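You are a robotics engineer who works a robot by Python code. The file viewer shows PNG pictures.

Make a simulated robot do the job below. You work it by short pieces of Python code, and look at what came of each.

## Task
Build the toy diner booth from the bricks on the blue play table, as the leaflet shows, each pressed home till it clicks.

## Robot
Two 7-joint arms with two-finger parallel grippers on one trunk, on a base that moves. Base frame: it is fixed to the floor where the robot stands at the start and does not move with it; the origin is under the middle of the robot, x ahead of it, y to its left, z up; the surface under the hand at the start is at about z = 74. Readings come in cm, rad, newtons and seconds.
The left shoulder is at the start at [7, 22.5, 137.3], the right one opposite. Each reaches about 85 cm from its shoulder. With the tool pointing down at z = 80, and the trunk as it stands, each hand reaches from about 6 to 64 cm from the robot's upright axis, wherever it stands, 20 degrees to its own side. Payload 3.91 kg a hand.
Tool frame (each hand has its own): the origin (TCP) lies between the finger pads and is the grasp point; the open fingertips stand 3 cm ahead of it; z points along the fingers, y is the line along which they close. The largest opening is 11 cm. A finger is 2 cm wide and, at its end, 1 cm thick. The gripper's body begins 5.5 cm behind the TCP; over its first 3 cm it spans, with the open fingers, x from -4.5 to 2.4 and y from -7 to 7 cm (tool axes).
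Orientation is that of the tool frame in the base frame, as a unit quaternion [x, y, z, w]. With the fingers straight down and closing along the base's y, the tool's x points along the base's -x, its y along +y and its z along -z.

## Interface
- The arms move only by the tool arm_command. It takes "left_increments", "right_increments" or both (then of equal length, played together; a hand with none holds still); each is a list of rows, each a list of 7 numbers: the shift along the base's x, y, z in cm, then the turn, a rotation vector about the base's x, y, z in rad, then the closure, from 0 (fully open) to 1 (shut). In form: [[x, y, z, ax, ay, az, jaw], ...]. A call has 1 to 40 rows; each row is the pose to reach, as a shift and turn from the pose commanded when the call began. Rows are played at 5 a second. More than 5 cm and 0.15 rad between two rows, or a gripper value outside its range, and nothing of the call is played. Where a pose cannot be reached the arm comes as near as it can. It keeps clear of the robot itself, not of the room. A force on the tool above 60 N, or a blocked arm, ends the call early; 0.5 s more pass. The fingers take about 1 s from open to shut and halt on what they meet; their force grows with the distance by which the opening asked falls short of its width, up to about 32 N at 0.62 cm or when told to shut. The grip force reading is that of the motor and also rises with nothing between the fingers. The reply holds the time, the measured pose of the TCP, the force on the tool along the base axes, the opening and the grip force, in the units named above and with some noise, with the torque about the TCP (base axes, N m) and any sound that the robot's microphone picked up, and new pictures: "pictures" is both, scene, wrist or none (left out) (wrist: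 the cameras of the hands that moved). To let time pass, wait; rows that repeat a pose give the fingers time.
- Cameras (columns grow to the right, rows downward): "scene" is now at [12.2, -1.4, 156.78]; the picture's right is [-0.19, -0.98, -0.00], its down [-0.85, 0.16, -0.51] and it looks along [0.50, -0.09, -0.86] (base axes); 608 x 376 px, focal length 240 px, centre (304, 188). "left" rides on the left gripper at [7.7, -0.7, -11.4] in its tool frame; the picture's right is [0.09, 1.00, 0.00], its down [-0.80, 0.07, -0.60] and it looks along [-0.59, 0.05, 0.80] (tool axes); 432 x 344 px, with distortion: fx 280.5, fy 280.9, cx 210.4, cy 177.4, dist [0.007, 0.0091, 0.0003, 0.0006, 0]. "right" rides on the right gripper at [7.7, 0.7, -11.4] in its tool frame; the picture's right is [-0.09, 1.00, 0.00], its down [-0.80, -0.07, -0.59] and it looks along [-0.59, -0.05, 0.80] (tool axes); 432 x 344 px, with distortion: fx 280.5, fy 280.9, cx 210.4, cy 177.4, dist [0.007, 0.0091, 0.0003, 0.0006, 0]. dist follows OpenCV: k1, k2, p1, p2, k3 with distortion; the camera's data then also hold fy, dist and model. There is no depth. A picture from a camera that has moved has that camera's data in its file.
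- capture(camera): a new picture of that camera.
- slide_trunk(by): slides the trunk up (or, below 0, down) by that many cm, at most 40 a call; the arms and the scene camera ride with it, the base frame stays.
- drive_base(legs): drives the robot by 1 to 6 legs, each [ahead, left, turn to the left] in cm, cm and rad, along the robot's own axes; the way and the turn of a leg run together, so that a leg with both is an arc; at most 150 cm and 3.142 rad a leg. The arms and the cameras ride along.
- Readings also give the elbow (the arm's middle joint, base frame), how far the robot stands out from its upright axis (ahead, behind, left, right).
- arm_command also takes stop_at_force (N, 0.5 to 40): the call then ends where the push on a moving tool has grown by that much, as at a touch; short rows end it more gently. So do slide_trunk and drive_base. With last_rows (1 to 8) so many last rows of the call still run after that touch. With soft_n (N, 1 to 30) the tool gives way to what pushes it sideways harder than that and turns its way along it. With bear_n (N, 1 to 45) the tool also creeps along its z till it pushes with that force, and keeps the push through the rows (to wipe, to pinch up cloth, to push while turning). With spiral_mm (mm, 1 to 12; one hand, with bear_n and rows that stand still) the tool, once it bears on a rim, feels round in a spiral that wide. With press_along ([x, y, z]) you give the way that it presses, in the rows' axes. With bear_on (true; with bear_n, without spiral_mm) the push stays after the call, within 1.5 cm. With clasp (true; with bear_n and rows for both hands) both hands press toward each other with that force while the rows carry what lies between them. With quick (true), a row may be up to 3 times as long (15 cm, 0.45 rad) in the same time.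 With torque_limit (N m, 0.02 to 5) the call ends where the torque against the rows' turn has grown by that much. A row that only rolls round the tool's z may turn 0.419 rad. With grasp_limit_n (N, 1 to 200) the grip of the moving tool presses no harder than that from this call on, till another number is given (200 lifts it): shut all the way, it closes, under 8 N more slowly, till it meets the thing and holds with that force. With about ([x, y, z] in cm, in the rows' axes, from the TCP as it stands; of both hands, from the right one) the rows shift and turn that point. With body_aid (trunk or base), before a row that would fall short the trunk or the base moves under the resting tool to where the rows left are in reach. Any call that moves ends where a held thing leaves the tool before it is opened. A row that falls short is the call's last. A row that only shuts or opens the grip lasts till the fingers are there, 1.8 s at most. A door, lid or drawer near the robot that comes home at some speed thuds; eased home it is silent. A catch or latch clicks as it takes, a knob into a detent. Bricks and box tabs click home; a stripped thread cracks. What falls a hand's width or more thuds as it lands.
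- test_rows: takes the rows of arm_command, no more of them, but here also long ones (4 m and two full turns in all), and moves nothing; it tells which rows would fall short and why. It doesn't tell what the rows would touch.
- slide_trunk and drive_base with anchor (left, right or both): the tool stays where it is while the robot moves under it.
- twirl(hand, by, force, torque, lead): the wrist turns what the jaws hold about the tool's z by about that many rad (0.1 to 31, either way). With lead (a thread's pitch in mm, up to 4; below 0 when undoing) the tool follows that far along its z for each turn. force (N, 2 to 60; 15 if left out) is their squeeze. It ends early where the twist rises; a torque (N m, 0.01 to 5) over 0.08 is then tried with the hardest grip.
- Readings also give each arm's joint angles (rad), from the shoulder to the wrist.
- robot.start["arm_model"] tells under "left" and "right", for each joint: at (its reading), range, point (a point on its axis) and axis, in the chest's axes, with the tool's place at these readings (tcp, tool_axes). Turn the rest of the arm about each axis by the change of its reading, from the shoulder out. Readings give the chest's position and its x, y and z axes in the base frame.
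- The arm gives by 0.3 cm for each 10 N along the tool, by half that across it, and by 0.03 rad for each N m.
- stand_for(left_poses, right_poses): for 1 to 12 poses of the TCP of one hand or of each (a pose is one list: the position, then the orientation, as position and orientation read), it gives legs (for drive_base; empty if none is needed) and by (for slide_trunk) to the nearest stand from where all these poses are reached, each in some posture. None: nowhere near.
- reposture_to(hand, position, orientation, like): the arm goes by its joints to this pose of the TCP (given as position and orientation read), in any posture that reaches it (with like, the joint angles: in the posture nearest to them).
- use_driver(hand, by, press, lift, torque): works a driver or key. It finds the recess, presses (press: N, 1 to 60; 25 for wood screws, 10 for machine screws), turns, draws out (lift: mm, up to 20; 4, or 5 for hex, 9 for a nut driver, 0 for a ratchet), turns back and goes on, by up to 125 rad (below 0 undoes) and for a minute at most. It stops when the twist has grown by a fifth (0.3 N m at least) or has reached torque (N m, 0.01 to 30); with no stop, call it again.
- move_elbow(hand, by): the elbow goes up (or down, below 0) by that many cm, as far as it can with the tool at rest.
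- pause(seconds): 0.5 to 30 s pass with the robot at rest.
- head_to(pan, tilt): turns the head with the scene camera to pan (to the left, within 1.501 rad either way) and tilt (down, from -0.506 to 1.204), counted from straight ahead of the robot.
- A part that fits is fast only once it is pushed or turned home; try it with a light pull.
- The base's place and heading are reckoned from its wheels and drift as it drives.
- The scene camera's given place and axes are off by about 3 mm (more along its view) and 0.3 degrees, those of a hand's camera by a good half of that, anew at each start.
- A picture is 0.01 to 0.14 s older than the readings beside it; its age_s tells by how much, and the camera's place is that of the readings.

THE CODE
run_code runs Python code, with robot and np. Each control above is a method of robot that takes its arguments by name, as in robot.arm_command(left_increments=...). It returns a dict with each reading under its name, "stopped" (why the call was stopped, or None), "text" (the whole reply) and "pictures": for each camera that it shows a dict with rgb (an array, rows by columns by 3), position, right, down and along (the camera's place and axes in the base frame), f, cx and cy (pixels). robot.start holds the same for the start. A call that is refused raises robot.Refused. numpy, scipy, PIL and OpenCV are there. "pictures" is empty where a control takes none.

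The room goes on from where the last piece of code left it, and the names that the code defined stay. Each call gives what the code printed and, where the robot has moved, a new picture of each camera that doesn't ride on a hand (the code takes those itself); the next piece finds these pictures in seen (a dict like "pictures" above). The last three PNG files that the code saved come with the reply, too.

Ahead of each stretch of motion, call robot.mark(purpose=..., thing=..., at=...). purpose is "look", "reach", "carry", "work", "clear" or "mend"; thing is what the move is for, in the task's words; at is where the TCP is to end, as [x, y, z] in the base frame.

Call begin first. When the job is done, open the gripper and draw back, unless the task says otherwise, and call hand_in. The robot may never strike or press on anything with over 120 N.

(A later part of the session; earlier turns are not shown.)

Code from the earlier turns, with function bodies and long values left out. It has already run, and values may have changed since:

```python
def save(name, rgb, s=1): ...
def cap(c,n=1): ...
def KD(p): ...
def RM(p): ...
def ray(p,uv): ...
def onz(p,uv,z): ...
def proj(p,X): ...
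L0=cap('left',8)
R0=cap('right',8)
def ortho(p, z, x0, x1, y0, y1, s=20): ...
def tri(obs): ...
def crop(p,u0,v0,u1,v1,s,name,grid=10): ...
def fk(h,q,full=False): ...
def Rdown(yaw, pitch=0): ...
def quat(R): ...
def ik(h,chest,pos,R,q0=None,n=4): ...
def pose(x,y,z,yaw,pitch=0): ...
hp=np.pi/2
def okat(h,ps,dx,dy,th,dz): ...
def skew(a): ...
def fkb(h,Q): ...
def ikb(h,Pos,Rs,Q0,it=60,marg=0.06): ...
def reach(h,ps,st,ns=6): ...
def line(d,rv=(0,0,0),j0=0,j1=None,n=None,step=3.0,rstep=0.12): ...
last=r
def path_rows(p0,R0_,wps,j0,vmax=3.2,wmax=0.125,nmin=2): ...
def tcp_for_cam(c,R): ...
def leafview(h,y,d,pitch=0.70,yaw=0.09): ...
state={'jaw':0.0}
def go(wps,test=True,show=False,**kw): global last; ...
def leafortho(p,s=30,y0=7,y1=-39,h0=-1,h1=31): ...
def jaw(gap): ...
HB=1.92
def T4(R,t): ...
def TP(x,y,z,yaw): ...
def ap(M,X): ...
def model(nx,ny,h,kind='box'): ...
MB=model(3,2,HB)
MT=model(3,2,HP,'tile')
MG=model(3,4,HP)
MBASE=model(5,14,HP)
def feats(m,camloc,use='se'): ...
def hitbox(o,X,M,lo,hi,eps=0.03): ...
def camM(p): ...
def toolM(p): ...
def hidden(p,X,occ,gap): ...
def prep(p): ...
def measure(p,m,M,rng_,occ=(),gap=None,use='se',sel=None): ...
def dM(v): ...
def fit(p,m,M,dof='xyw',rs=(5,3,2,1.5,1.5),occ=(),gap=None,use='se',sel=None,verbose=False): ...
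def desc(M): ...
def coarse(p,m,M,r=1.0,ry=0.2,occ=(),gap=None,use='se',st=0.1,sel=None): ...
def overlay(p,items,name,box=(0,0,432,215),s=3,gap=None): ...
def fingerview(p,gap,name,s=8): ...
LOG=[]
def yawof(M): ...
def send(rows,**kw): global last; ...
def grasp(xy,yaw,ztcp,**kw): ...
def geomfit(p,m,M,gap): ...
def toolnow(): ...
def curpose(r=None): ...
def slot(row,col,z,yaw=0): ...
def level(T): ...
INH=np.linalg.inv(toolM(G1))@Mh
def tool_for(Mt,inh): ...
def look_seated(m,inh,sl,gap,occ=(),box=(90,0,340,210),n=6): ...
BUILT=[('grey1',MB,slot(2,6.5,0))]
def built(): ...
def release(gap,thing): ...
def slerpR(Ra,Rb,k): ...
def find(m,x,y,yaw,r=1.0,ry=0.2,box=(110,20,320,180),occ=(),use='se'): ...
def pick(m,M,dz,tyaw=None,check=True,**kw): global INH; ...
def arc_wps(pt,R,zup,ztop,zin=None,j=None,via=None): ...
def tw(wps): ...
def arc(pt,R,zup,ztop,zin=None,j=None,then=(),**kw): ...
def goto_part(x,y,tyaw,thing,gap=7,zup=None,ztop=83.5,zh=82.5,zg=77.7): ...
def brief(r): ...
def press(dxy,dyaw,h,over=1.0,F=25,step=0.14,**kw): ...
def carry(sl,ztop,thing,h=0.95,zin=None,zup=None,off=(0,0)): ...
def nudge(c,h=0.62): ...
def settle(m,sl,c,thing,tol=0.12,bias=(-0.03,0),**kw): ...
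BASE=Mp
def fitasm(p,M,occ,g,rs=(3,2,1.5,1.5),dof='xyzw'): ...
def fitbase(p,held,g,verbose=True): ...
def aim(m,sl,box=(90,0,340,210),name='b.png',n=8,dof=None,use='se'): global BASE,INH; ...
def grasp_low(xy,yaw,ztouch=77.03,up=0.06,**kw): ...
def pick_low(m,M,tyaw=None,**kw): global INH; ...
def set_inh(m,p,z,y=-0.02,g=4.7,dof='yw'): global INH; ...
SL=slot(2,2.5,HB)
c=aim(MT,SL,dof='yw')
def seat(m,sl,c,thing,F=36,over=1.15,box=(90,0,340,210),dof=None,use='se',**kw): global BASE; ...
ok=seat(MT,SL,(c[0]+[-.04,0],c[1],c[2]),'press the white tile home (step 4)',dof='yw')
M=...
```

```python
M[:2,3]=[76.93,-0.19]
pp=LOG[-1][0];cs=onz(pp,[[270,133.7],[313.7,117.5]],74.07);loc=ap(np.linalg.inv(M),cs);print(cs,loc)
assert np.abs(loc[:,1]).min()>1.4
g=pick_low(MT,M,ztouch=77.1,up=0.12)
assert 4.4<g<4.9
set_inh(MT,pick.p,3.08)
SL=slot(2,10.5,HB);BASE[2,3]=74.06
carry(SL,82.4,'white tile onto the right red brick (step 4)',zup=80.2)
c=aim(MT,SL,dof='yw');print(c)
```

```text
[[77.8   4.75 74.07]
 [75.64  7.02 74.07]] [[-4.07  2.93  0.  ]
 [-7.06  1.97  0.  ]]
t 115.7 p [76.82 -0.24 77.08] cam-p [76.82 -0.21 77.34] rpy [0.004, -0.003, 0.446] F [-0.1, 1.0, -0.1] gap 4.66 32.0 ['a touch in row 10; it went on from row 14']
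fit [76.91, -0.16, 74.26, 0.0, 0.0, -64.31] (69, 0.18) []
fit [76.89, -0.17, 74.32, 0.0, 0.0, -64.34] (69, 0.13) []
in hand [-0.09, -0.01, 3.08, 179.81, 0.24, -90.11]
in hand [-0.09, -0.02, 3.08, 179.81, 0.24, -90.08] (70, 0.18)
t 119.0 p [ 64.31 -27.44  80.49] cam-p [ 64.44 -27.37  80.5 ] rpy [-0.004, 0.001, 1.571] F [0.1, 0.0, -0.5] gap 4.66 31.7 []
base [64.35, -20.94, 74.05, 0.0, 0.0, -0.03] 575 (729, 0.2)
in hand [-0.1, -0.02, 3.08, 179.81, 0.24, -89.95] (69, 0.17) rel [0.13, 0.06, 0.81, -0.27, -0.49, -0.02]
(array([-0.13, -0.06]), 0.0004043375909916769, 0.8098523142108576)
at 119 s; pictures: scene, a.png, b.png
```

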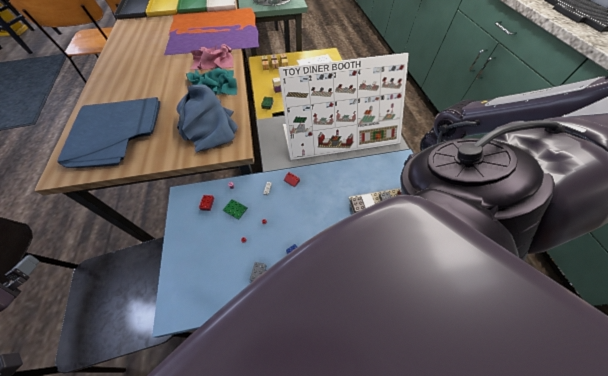

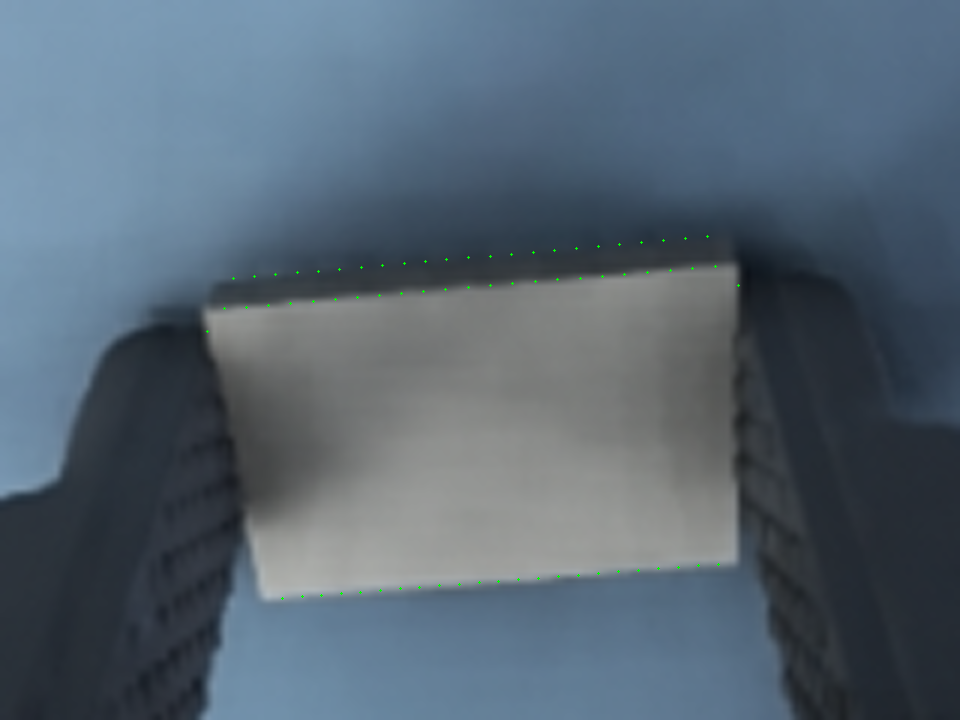

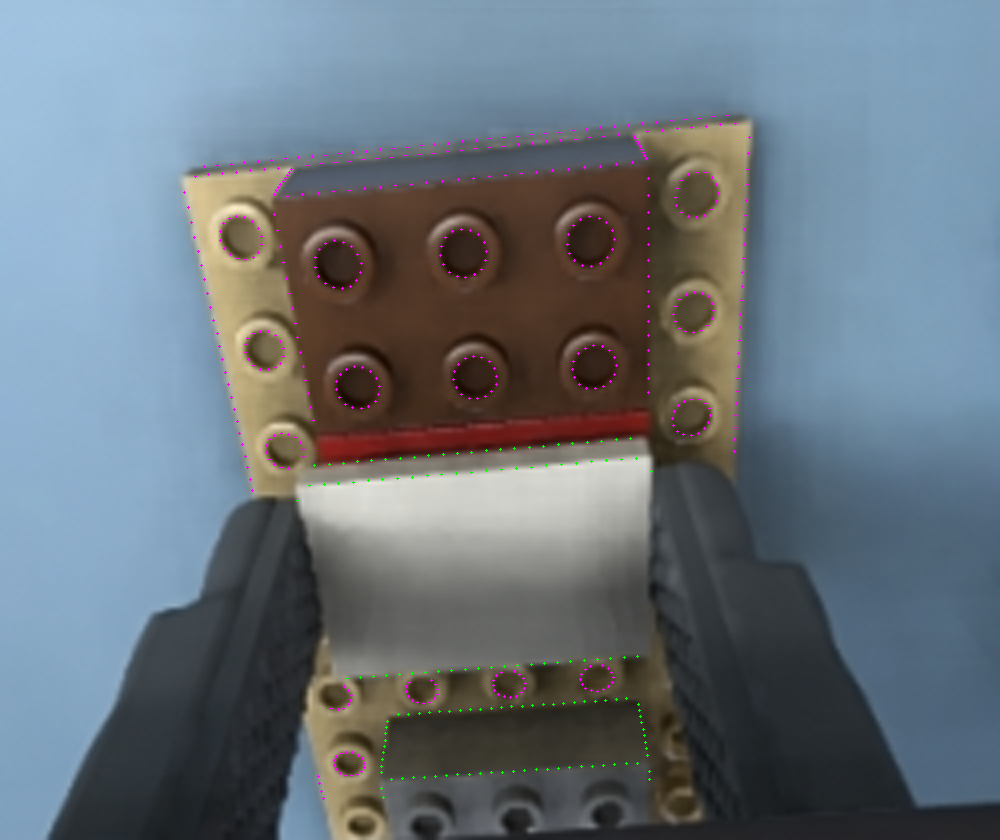

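```python
ok=seat(MT,SL,(c[0]+[-.02,0],c[1],c[2]),'press the white tile home (step 4)',dof='yw')
if ok:
    BUILT.append(('tileR',MT,SL))
    release(6.6,'white tile, clicked home')
    Ml=fit(L0,MB,coarse(L0,MB,TP(50.2,21.3,74.07,np.radians(-25)),ry=.3),'xyw',verbose=True)
    goto_part(50.1,21.5,yawof(Ml)+hp,'second grey 2x3 brick (step 5)',zup=81.6,ztop=83)
    M=find(MB,50.1,21.5,yawof(Ml))
```

```text
t 122.9 p [ 64.14 -27.46  79.62] cam-p [ 64.24 -27.47  79.73] rpy [-0.005, 0.003, 1.572] F [-0.1, -0.4, -0.2] gap 4.66 32.0 ['heard: click']
base [64.23, -20.96, 74.12, 0.0, 0.0, 0.06] 511 (678, 0.22)
CLICK in hand [-0.15, -0.02, 3.08, 179.81, 0.24, -89.64] rel [0.02, 0.02, -0.02, -0.34, -0.53, -0.37]
t 123.7 p [ 64.12 -27.47  79.65] cam-p [ 64.21 -27.49  79.77] rpy [-0.003, 0.003, 1.571] F [0.3, 0.0, 0.4] gap 6.57 0.0 []
fit [49.89, 20.91, 74.07, 0.0, 0.0, -22.37] (327, 0.12) [(1, 0.06), (2, -0.04)]
t 128.0 p [50.13 21.62 82.61] cam-p [50.1  21.55 82.6 ] rpy [-0.0, -0.004, 1.178] F [-0.2, 0.3, -0.3] gap 6.94 0.0 []
[1.391, 0.504, -1.925, 2.087, -1.255, -0.358, 2.555]
fit [49.86, 21.18, 74.07, 0.0, 0.0, -21.64] (302, 0.12) [(1, -0.01), (2, -0.01)]
fit [49.86, 21.18, 74.06, 0.0, 0.0, -21.64] (302, 0.11) [(1, -0.01), (2, -0.01)]
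at 128 s; pictures: scene, a.png
```

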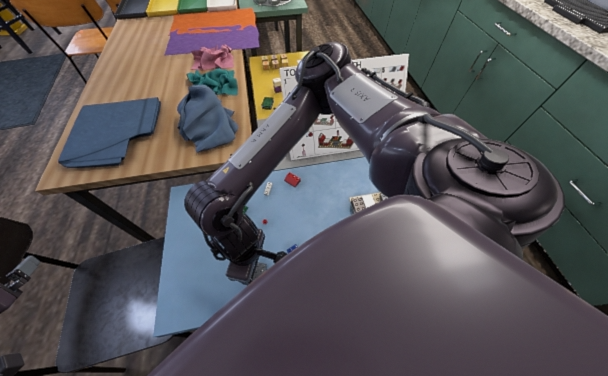

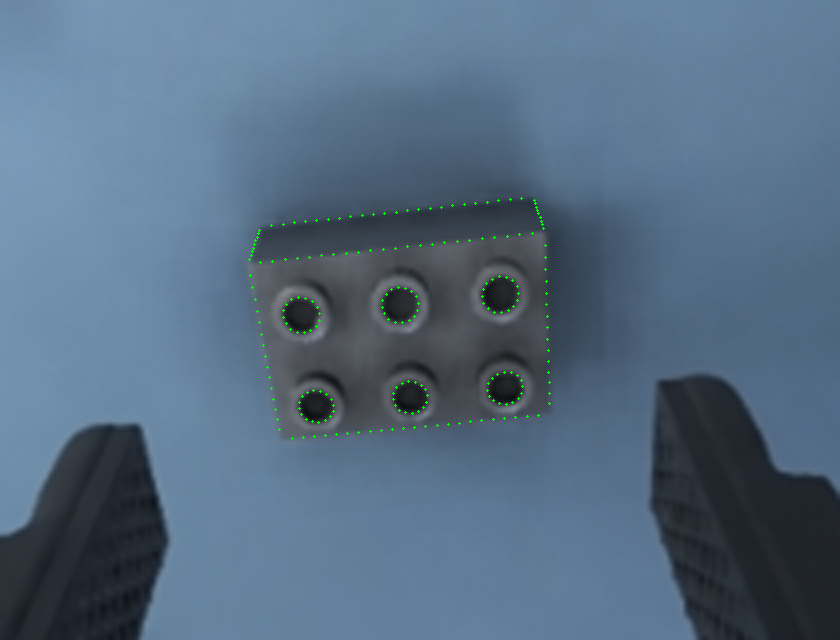

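```python
g=pick(MB,M,3.45)
assert 4.4<g<4.9
SL=slot(2,6.5,HB);BASE[2,3]=74.06
carry(SL,82.9,'grey 2x3 brick onto the first grey brick (step 5)',zup=80.6)
c=aim(MB,SL);print(c)
```

```text
t 130.8 p [49.78 20.98 77.39] cam-p [49.9  21.15 77.37] rpy [0.002, 0.001, 1.195] F [1.2, 0.0, 2.1] gap 4.66 32.5 []
fit [49.92, 21.18, 74.07, 0.0, 0.0, -21.76] (254, 0.22) [(1, -0.02), (2, 0.18)]
in hand [-0.04, -0.02, 3.3, -179.97, 0.1, -89.77]
t 134.7 p [ 64.06 -20.97  80.75] cam-p [ 64.07 -21.02  80.72] rpy [0.002, 0.007, 1.573] F [0.2, -0.3, -0.4] gap 4.66 31.9 []
base [64.12, -21.07, 73.95, 0.0, 0.0, -0.0] 552 (651, 0.17)
in hand [-0.05, -0.02, 3.34, -179.97, 0.1, -89.75] (263, 0.26) rel [-0.03, 0.07, 0.88, -0.39, -0.01, -0.11]
(array([ 0.03, -0.07]), 0.0018738734963856807, 0.8759168945488653)
at 135 s; pictures: scene, b.png
```

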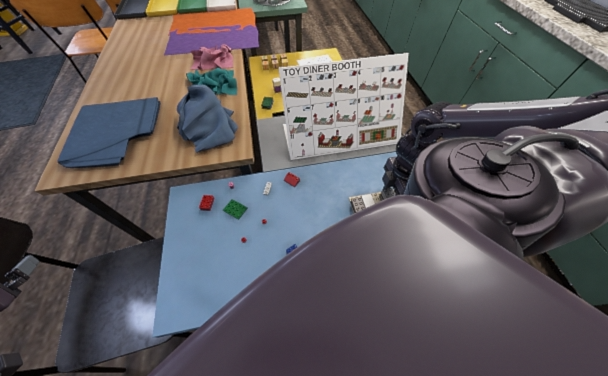

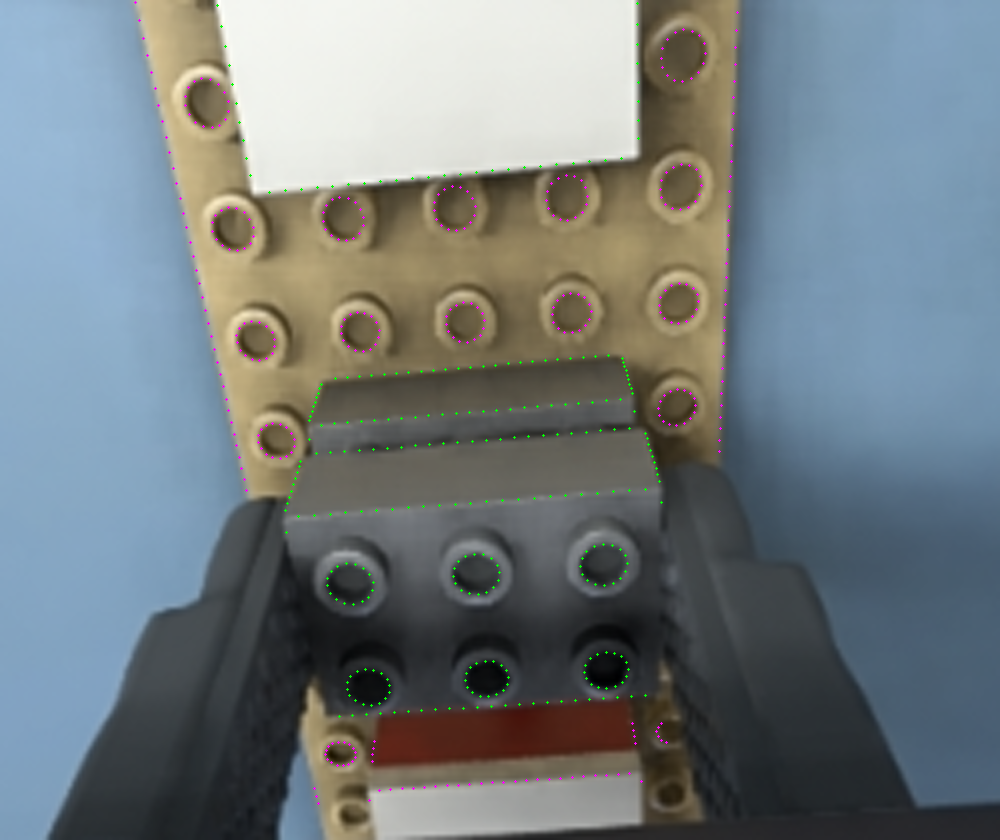

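```python
ok=seat(MB,SL,(c[0]+[-.03,0],c[1],c[2]),'press the grey 2x3 brick home (step 5)')
if ok:
    BUILT.append(('grey2',MB,SL))
    release(6.6,'grey 2x3 brick, clicked home')
    Ml=fit(R0,MB,coarse(R0,MB,TP(45,-20.7,74.07,np.radians(-54)),ry=.3),'xyw',verbose=True)
    goto_part(45.4,-20.4,yawof(Ml)+hp,'red 2x3 brick (step 5)',zup=82.9,ztop=83.8,zg=77.5)
    M=find(MB,45.4,-20.4,yawof(Ml))
```

```text
t 138.8 p [ 64.15 -21.19  79.81] cam-p [ 64.27 -21.16  80.03] rpy [0.0, 0.003, 1.578] F [-0.5, 1.0, 3.0] gap 4.66 31.6 ['heard: click']
base [64.28, -21.1, 74.12, 0.0, 0.0, 0.22] 494 (586, 0.19)
CLICK in hand [-0.03, -0.02, 3.3, -179.97, 0.1, -89.79] rel [0.02, -0.04, 0.05, -0.14, -0.09, -0.01]
t 139.6 p [ 64.13 -21.13  79.87] cam-p [ 64.13 -21.24  79.92] rpy [0.001, 0.003, 1.579] F [0.6, -0.8, 0.4] gap 6.57 0.0 []
fit [44.79, -20.29, 74.07, 0.0, 0.0, -60.06] (279, 0.2) [(1, 0.15), (2, -0.08)]
t 142.5 p [ 45.41 -20.05  82.48] cam-p [ 45.42 -20.07  82.47] rpy [-0.001, 0.005, 0.523] F [0.4, 0.2, 0.8] gap 6.99 0.0 []
[1.011, 2.433, -2.293, 2.414, -0.45, -0.356, 1.239]
fit [45.42, -20.12, 74.07, 0.0, 0.0, -59.38] (289, 0.17) [(1, -0.01), (2, 0.03)]
fit [45.47, -20.1, 73.96, 0.0, 0.0, -59.35] (289, 0.13) [(1, -0.05), (2, -0.01)]
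at 143 s; pictures: scene, a.png
```

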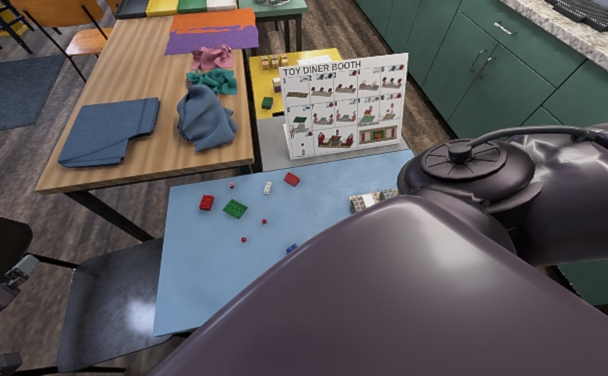

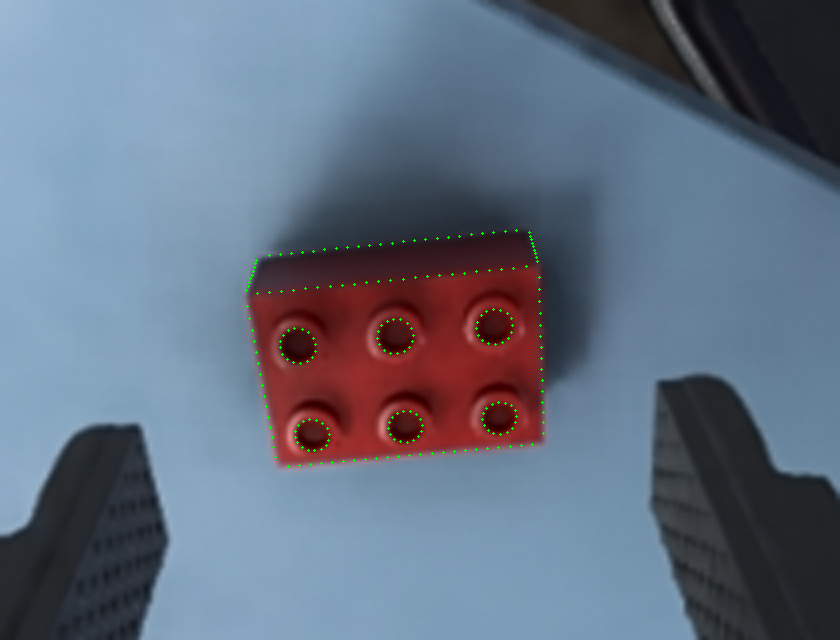

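```python
g=pick(MB,M,3.45)
assert 4.4<g<4.9
SL=slot(2,12.5,HB);BASE[2,3]=74.06
carry(SL,82.9,'red 2x3 brick onto the right brown brick (step 5)',zup=80.6,off=(0,-.25),h=0.9)
c=aim(MB,SL);print(c)
```

```text
t 145.3 p [ 45.35 -20.42  77.44] cam-p [ 45.33 -20.38  77.52] rpy [0.001, -0.003, 0.531] F [-0.4, -0.6, 2.8] gap 4.65 31.9 []
fit [45.44, -20.34, 74.07, 0.0, 0.0, -59.55] (254, 0.19) [(1, -0.04), (2, -0.09)]
in hand [-0.1, -0.02, 3.45, 179.82, 0.04, -90.01]
t 148.3 p [ 64.22 -30.97  80.95] cam-p [ 64.53 -30.93  81.02] rpy [-0.005, -0.005, 1.58] F [0.4, 0.3, 0.1] gap 4.64 31.7 []
base [64.41, -21.06, 74.09, 0.0, 0.0, 0.18] 204 (259, 0.21)
in hand [-0.12, -0.02, 3.49, 179.82, 0.04, -90.01] (248, 0.2) rel [0.12, -0.13, 0.88, 0.1, -0.3, 0.39]
(array([-0.12,  0.13]), -0.00680140601466217, 0.8763064585360496)
at 148 s; pictures: scene, b.png
```

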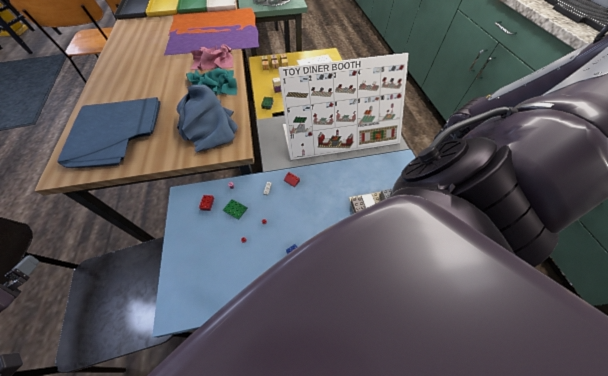

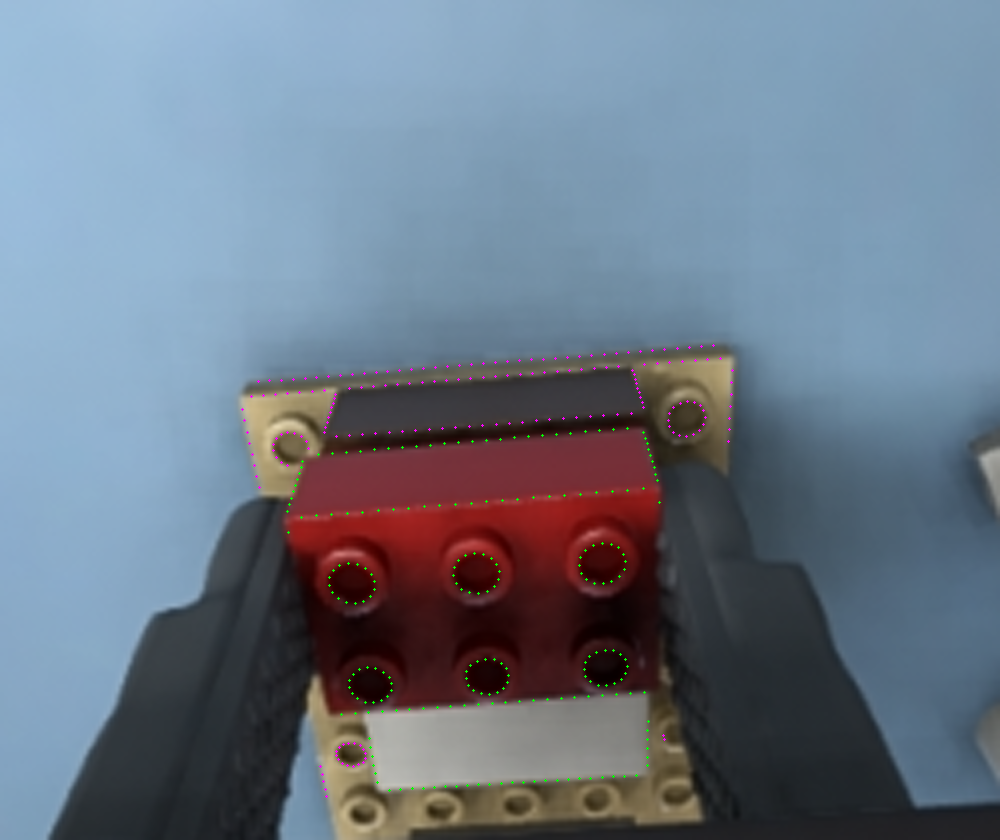

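```python
ok=seat(MB,SL,(c[0]+[-.01,-.03],c[1],c[2]),'press the red 2x3 brick home (step 5)')
if ok:
    BUILT.append(('red2R',MB,SL))
    release(6.6,'red 2x3 brick, clicked home')
    goto_part(74.4,35.5,np.radians(78),'last red 2x3 brick (step 5)',zup=83.0,ztop=84,zg=77.5)
    M=find(MB,74.4,35.5,np.radians(-12))
```

```text
t 151.9 p [ 64.55 -31.1   80.55] cam-p [ 64.41 -30.98  80.58] rpy [0.001, -0.008, 1.57] F [0.6, -0.9, 5.1] gap 4.64 31.4 ['stopped in row 16 (right hand): the force on the tool changed by as much as was asked; the']
base [64.13, -20.99, 74.12, 0.0, 0.0, 0.25] 151 (191, 0.2)
no click in hand [-0.11, -0.02, 3.49, 179.82, 0.04, -89.79] rel [0.25, -0.26, 0.41, 0.27, 0.04, -0.53]
at 152 s; pictures: scene, c.png
```

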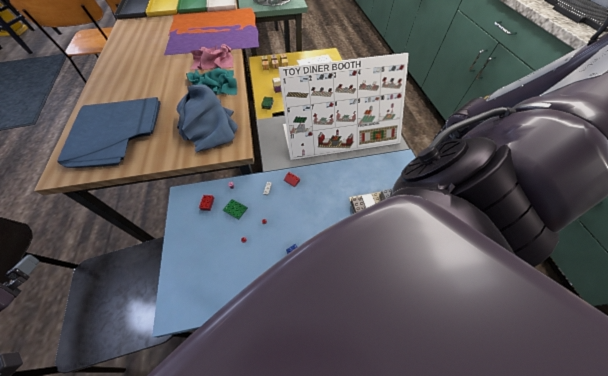

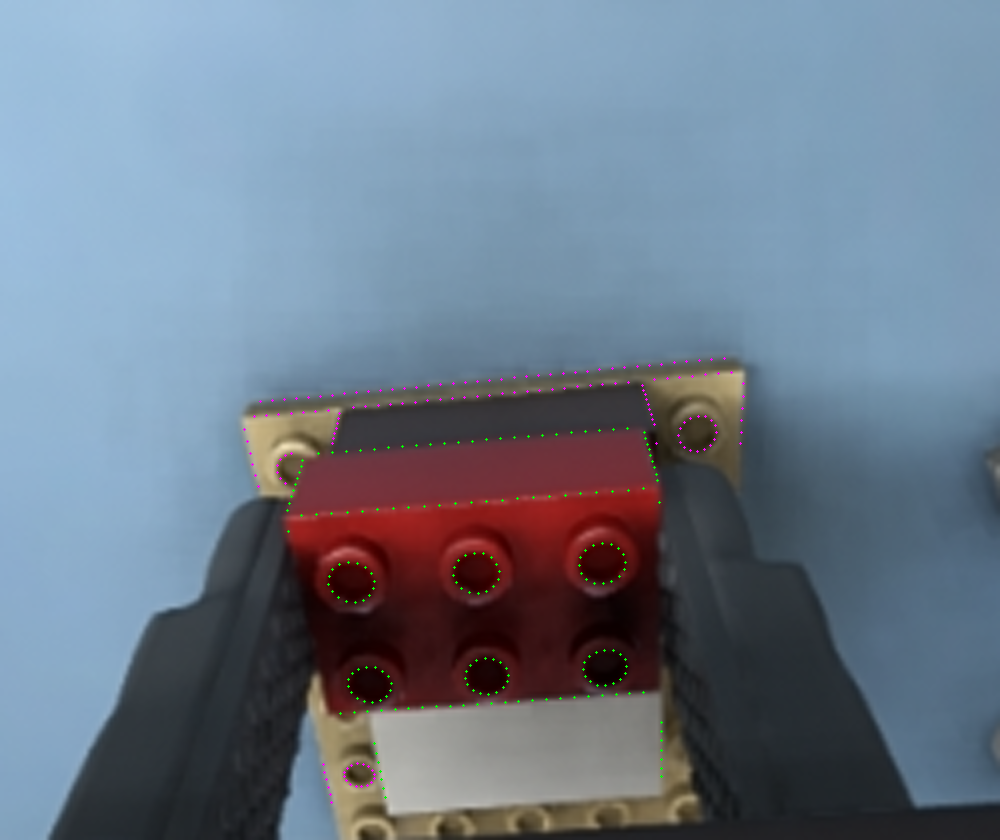

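```python
robot.mark(purpose='mend',thing='line the red brick up with the studs again',at=(curpose()[0]+[-.25,.25,.15]).tolist())
send([[0,0,0.2,0,0,0,1],[-0.1,0.1,0.3,0,0,0.004,1],[-0.1,0.1,0.24,0,0,0.004,1]])
c=aim(MB,SL);print(c,last['right_joint angles'])
```

```text
t 152.8 p [ 64.26 -30.98  80.53] cam-p [ 64.3  -30.93  80.56] rpy [0.001, -0.009, 1.569] F [-1.2, -0.8, -0.7] gap 4.64 31.0 []
base [64.24, -21.04, 74.08, 0.0, 0.0, 0.16] 161 (208, 0.22)
in hand [-0.14, -0.02, 3.53, 179.82, 0.04, -89.78] (252, 0.29) rel [0.05, -0.12, 0.4, 0.34, -0.0, -0.49]
(array([-0.05,  0.12]), 0.008623687141317227, 0.39747098033356565) [0.569, 2.012, -1.71, 1.806, -0.442, 0.164, 0.469]
at 153 s; pictures: scene, b.png
```

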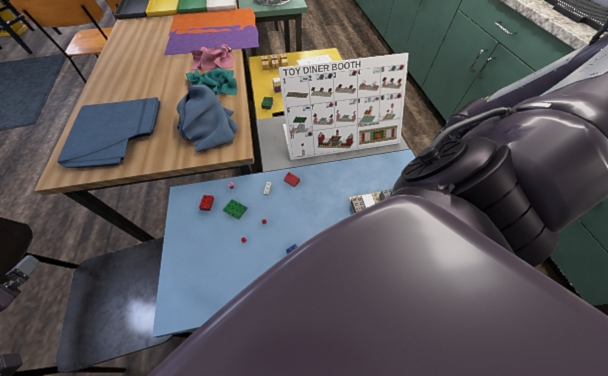

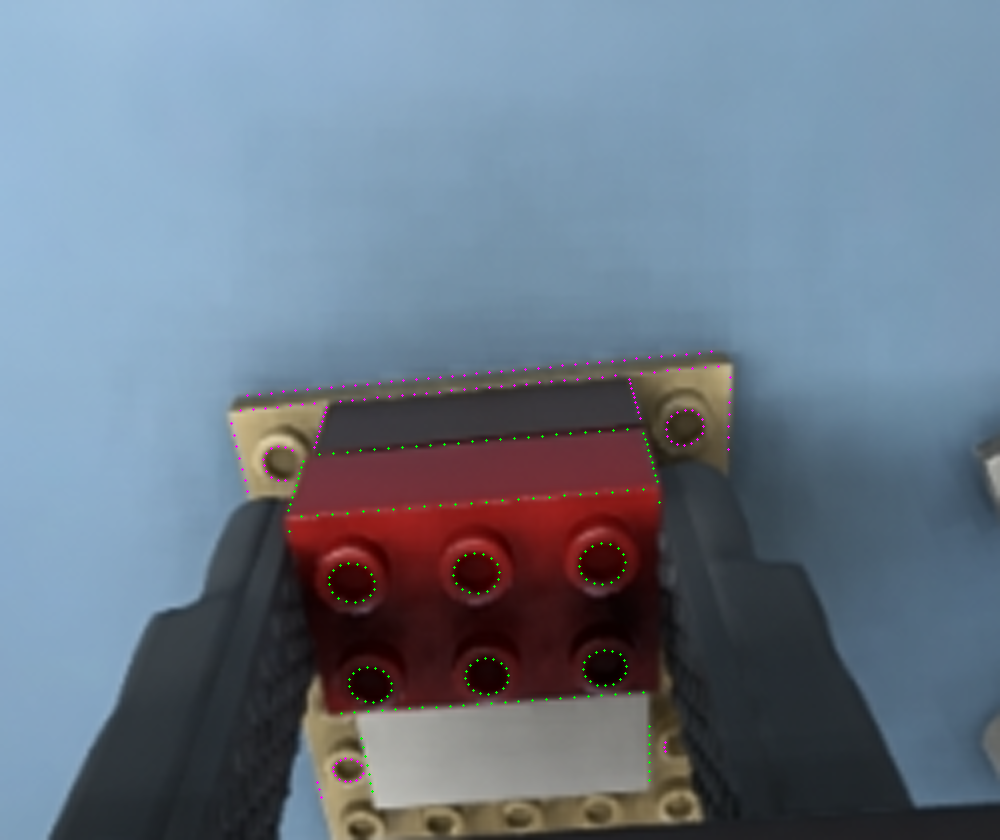

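```python
send([[-0.07,0.17,0.08,0,0,0.008,1],[-0.07,0.17,0.08,0,0,0.008,1]])
c=aim(MB,SL);print(c)
ok=False
if np.abs(c[0]).max()<0.08:
    ok=seat(MB,SL,(c[0]+[-.03,.04],c[1],c[2]),'press the red 2x3 brick home (step 5)')
if ok:
    BUILT.append(('red2R',MB,SL))
    release(6.6,'red 2x3 brick, clicked home')
    goto_part(74.4,35.5,np.radians(78),'last red 2x3 brick (step 5)',zup=83.0,ztop=84,zg=77.5)
    M=find(MB,74.4,35.5,np.radians(-12))
```

```text
t 153.3 p [ 64.12 -30.72  80.61] cam-p [ 64.27 -30.78  80.59] rpy [0.002, -0.011, 1.578] F [-0.1, -0.1, -0.2] gap 4.64 31.5 []
base [64.24, -21.02, 74.07, 0.0, 0.0, 0.19] 171 (237, 0.25)
in hand [-0.12, -0.02, 3.5, 179.82, 0.04, -89.83] (251, 0.25) rel [0.01, -0.01, 0.46, 0.43, 0.09, 0.06]
(array([-0.01,  0.01]), -0.0009931825050877308, 0.4641935307846552)
t 157.0 p [ 64.19 -30.78  80.04] cam-p [ 64.13 -30.7   80.16] rpy [0.003, -0.006, 1.577] F [0.5, -0.1, -1.2] gap 4.64 31.5 ['heard: click']
base [64.07, -20.95, 74.12, 0.0, 0.0, 0.26] 160 (201, 0.21)
CLICK in hand [-0.11, -0.02, 3.49, 179.82, 0.04, -89.8] rel [0.02, -0.03, -0.0, 0.14, 0.16, -0.08]
t 158.0 p [ 64.19 -30.77  80.02] cam-p [ 64.18 -30.78  80.09] rpy [0.001, -0.014, 1.58] F [-0.1, 0.3, 0.5] gap 6.66 0.1 []
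t 163.8 p [74.34 35.41 82.59] cam-p [74.38 35.44 82.58] rpy [0.002, 0.004, 1.364] F [0.1, -1.5, 0.3] gap 6.96 0.0 []
[1.433, 0.209, -1.859, 0.939, -1.236, 0.073, 1.576]
fit [74.73, 35.43, 74.07, 0.0, 0.0, -15.69] (296, 0.14) [(1, -0.04), (2, 0.07)]
fit [74.73, 35.44, 74.05, 0.0, 0.0, -15.69] (296, 0.14) [(1, -0.04), (2, 0.08)]
at 164 s; pictures: scene, b.png, a.png
```

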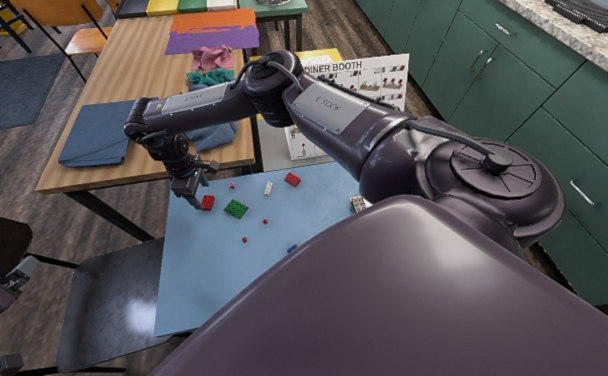

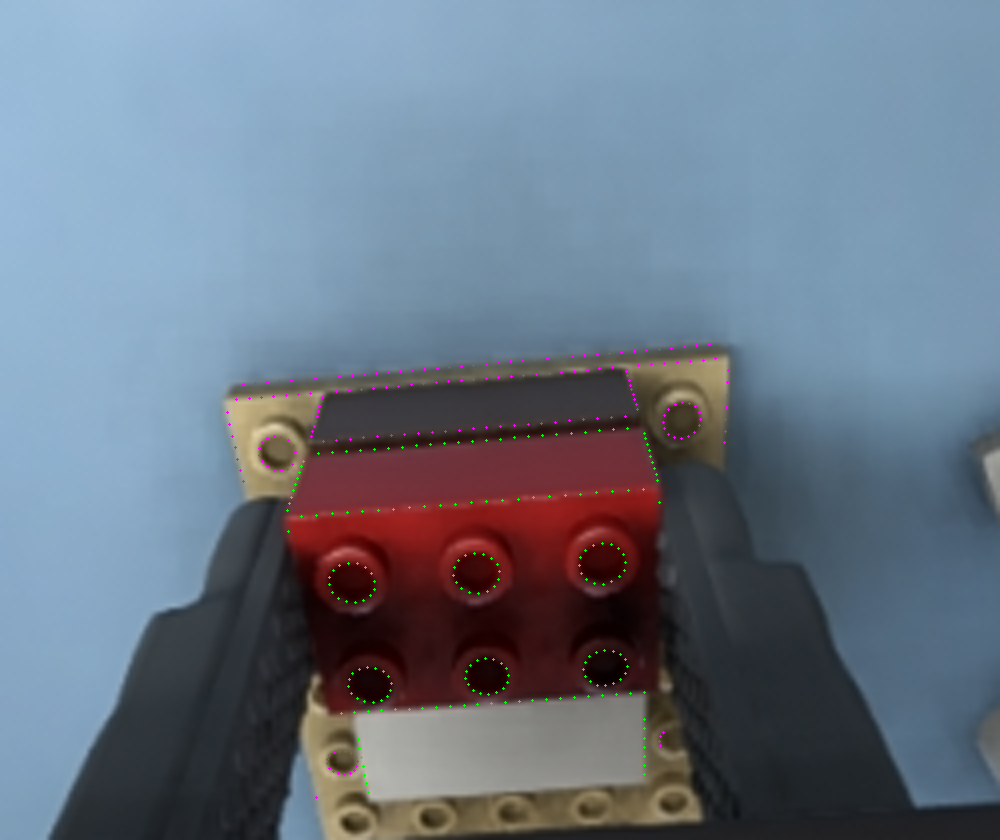

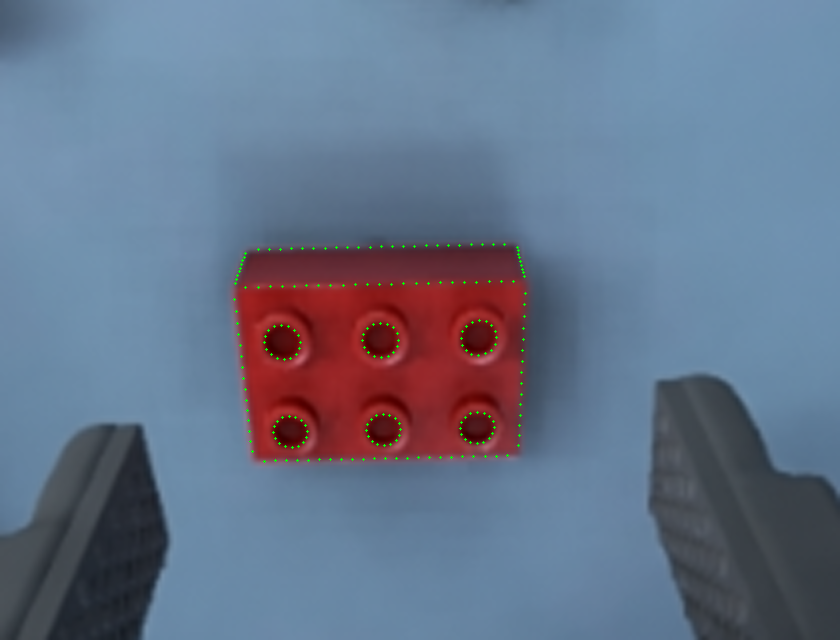

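```python
PD=LOG[-1][0]
g=pick(MB,M,3.5)
assert 4.4<g<4.9
SL=slot(2,0.5,HB);BASE[2,3]=74.06
carry(SL,82.9,'red 2x3 brick onto the left brown brick (step 5)',zup=80.6,off=(0,.25),h=0.9)
c=aim(MB,SL);print(c)
def nudge(c,h=0.56,gain=1.0):
    d=np.r_[c[0]*gain,min(0.08,h-c[2])];j=state['jaw']
    return send([[d[0]*.6,d[1]*.4,d[2]*.8,0,0,c[1]*.6,j],list(d)+[0,0,c[1],j]])
def lineup(m,sl,c,tol=0.075,n=3,**kw):
    for i in range(n):
        if np.abs(c[0]).max()<tol and c[2]<0.85 and abs(c[1])<0.015: break
        nudge(c);c=aim(m,sl,**kw);print(c)
    return c
c=lineup(MB,SL,c)
```

```text
t 166.7 p [74.73 35.46 77.39] cam-p [74.71 35.33 77.41] rpy [0.0, 0.002, 1.298] F [-0.8, -0.1, 0.1] gap 4.66 32.1 []
fit [74.69, 35.19, 74.07, 0.0, 0.0, -15.85] (252, 0.27) [(1, 0.01), (2, 0.06)]
in hand [0.13, -0.02, 3.34, -179.89, 0.01, -89.79]
t 171.6 p [ 64.02 -10.84  80.89] cam-p [ 64.23 -10.85  80.98] rpy [-0.007, -0.002, 1.58] F [0.6, -0.2, -0.4] gap 4.66 31.8 []
base [64.2, -20.94, 74.11, 0.0, 0.0, 0.48] 420 (492, 0.16)
in hand [0.06, -0.03, 3.47, -179.89, 0.01, -89.86] (259, 0.23) rel [0.16, 0.44, 0.84, 0.25, -0.42, -0.12]
(array([-0.16, -0.45]), 0.0020212840026903045, 0.8436701409012528)
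t 172.3 p [ 63.9  -11.19  80.73] cam-p [ 63.91 -11.13  80.73] rpy [-0.006, -0.003, 1.579] F [0.0, -0.8, 0.6] gap 4.66 31.7 []
base [64.08, -20.86, 74.11, 0.0, 0.0, 0.51] 418 (492, 0.19)
in hand [0.07, -0.03, 3.45, -179.89, 0.01, -89.82] (233, 0.24) rel [-0.04, 0.07, 0.61, 0.28, -0.38, -0.2]
(array([ 0.04, -0.07]), 0.0034892524528209456, 0.6092670738368184)
at 172 s; pictures: scene, b.png
```

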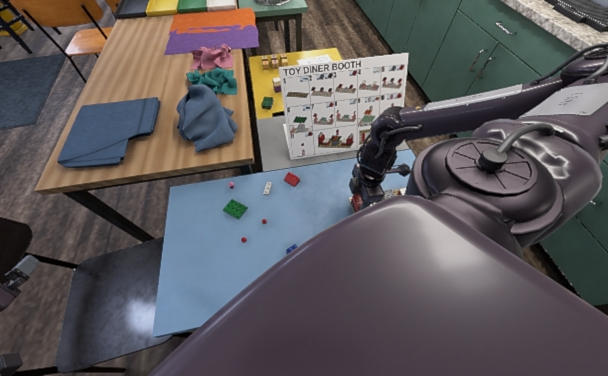

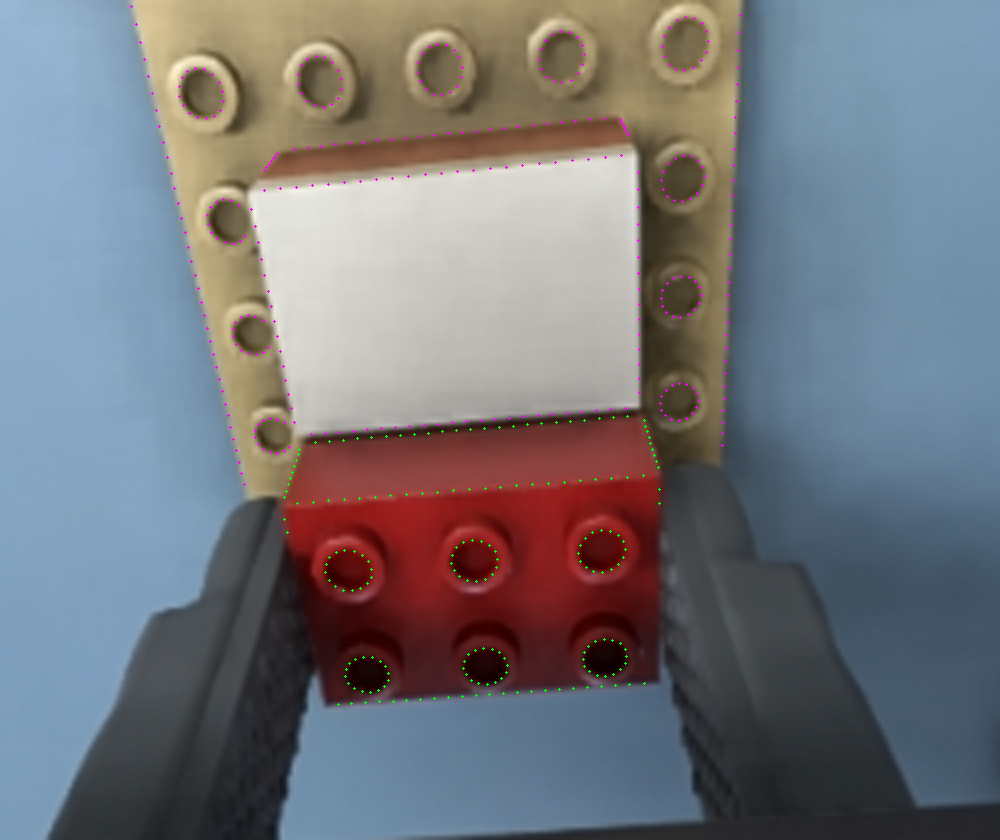

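```python
ok=seat(MB,SL,(c[0]+[-.03,.01],c[1],c[2]),'press the red 2x3 brick home (step 5)')
if ok:
    BUILT.append(('red2L',MB,SL))
    release(6.6,'red 2x3 brick, clicked home')
    goto_part(71.04,26.89,np.radians(49.5),'green 3x4 plate (step 6)',zup=82.9,ztop=83.3,zh=81.2,zg=77.15)
    M=find(MG,71.04,26.89,np.radians(-40.5))
```

```text
t 176.2 p [ 63.97 -11.37  80.  ] cam-p [ 63.97 -11.3   79.96] rpy [-0.007, -0.006, 1.581] F [-0.2, 0.5, -1.5] gap 4.67 32.2 ['heard: click']
base [64.09, -21.02, 74.32, 0.0, 0.0, 0.54] 386 (486, 0.21)
CLICK in hand [0.1, -0.03, 3.11, -179.89, 0.01, -89.77] rel [0.03, 0.03, -0.03, 0.46, -0.39, -0.22]
t 177.1 p [ 64.   -11.34  80.04] cam-p [ 64.01 -11.27  80.  ] rpy [-0.006, -0.007, 1.58] F [0.2, 0.0, -0.1] gap 6.55 0.1 []
t 181.2 p [70.91 26.98 81.11] cam-p [70.88 26.85 81.12] rpy [0.005, 0.005, 0.866] F [0.0, 0.0, 0.2] gap 6.96 0.1 []
[1.405, 0.536, -1.827, 1.424, -1.211, -0.087, 2.201]
fit [71.0, 26.67, 74.07, 0.0, 0.0, -40.53] (475, 0.19) [(1, 0.0), (2, -0.06)]
fit [71.04, 26.71, 73.95, 0.0, 0.0, -40.56] (492, 0.13) [(1, -0.02), (2, -0.06)]
at 181 s; pictures: scene, a.png
```

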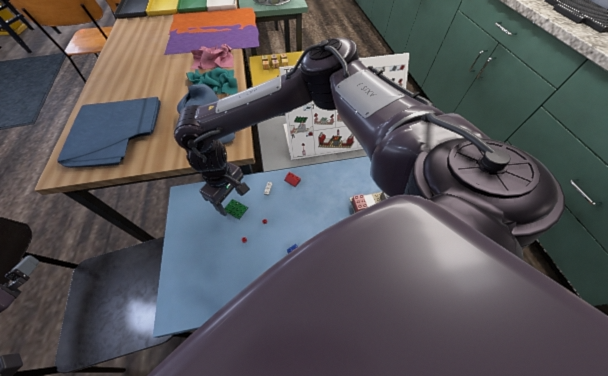

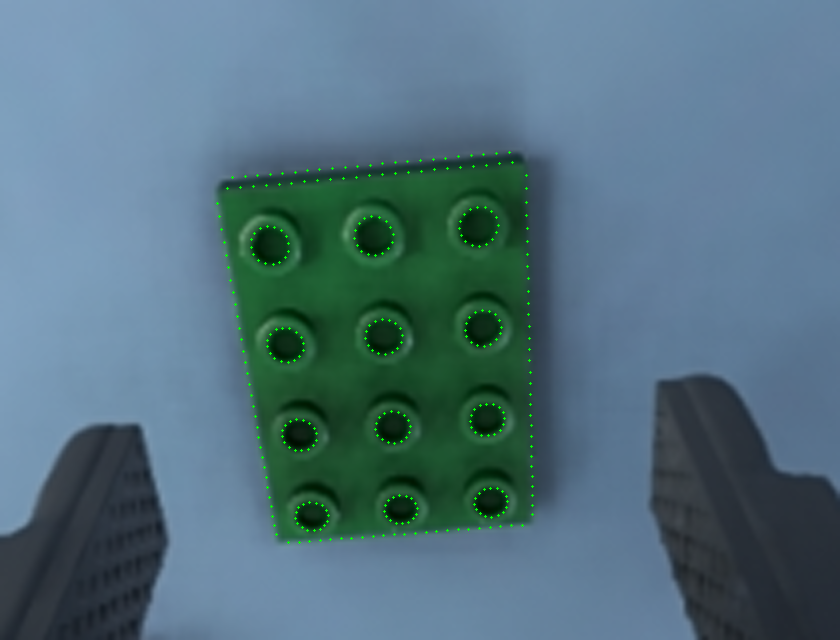

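```python
M[:2,3]=[71.03,26.7]
g=pick_low(MG,M,ztouch=77.1,up=0.16)
assert 4.4<g<4.9
SL=slot(2,6.5,2*HB);BASE[2,3]=74.06
carry(SL,84.2,'green plate onto the grey pillar (step 6)',zup=80.6,h=0.85)
c=aim(MG,SL);print(c)
c=lineup(MG,SL,c)
```

```text
t 186.1 p [71.02 26.75 77.22] cam-p [71.12 26.77 77.35] rpy [-0.001, 0.005, 0.862] F [-0.1, -0.4, -1.3] gap 4.69 32.5 ['a touch in row 13; it went on from row 15']
fit [71.08, 26.71, 74.27, 0.0, 0.0, -40.49] (453, 0.28) [(1, 0.01), (2, -0.0)]
fit [71.13, 26.75, 74.15, 0.0, 0.0, -40.52] (453, 0.16) [(1, -0.03), (2, -0.02)]
in hand [0.06, -0.01, 3.08, -179.72, -0.04, -90.14]
t 190.9 p [ 64.26 -21.09  82.41] cam-p [ 64.18 -21.15  82.45] rpy [-0.003, -0.001, 1.577] F [0.4, 0.7, 0.0] gap 4.69 32.0 []
base [64.05, -21.05, 74.13, 0.0, 0.0, 0.35] 460 (519, 0.15)
in hand [-0.0, -0.02, 3.21, -179.72, -0.04, -90.1] (454, 0.18) rel [0.16, -0.1, 0.63, 0.35, -0.12, 0.09]
(array([-0.17,  0.1 ]), -0.0015778761507907468, 0.6290215947449695)
t 191.6 p [ 64.01 -20.99  82.34] cam-p [ 64.   -20.84  82.2 ] rpy [0.001, -0.003, 1.576] F [0.9, 0.3, -0.7] gap 4.69 32.4 []
base [64.0, -20.91, 73.99, 0.0, 0.0, 0.28] 454 (513, 0.16)
in hand [-0.0, -0.02, 3.21, -179.72, -0.04, -90.11] (456, 0.18) rel [0.02, 0.08, 0.53, 0.47, 0.09, 0.15]
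(array([-0.02, -0.08]), -0.00259840614586615, 0.5302890099819564)
t 192.2 p [ 63.87 -21.04  82.34] cam-p [ 63.91 -21.08  82.42] rpy [0.001, -0.003, 1.578] F [-0.2, -0.2, 0.4] gap 4.69 31.7 []
base [63.98, -21.1, 74.15, 0.0, 0.0, 0.39] 448 (509, 0.16)
in hand [-0.0, -0.02, 3.2, -179.72, -0.04, -90.12] (453, 0.18) rel [-0.06, 0.03, 0.59, 0.45, 0.1, 0.15]
(array([ 0.06, -0.03]), -0.0025971958385833105, 0.5919494789131932)
at 192 s; pictures: scene, a.png, b.png
```

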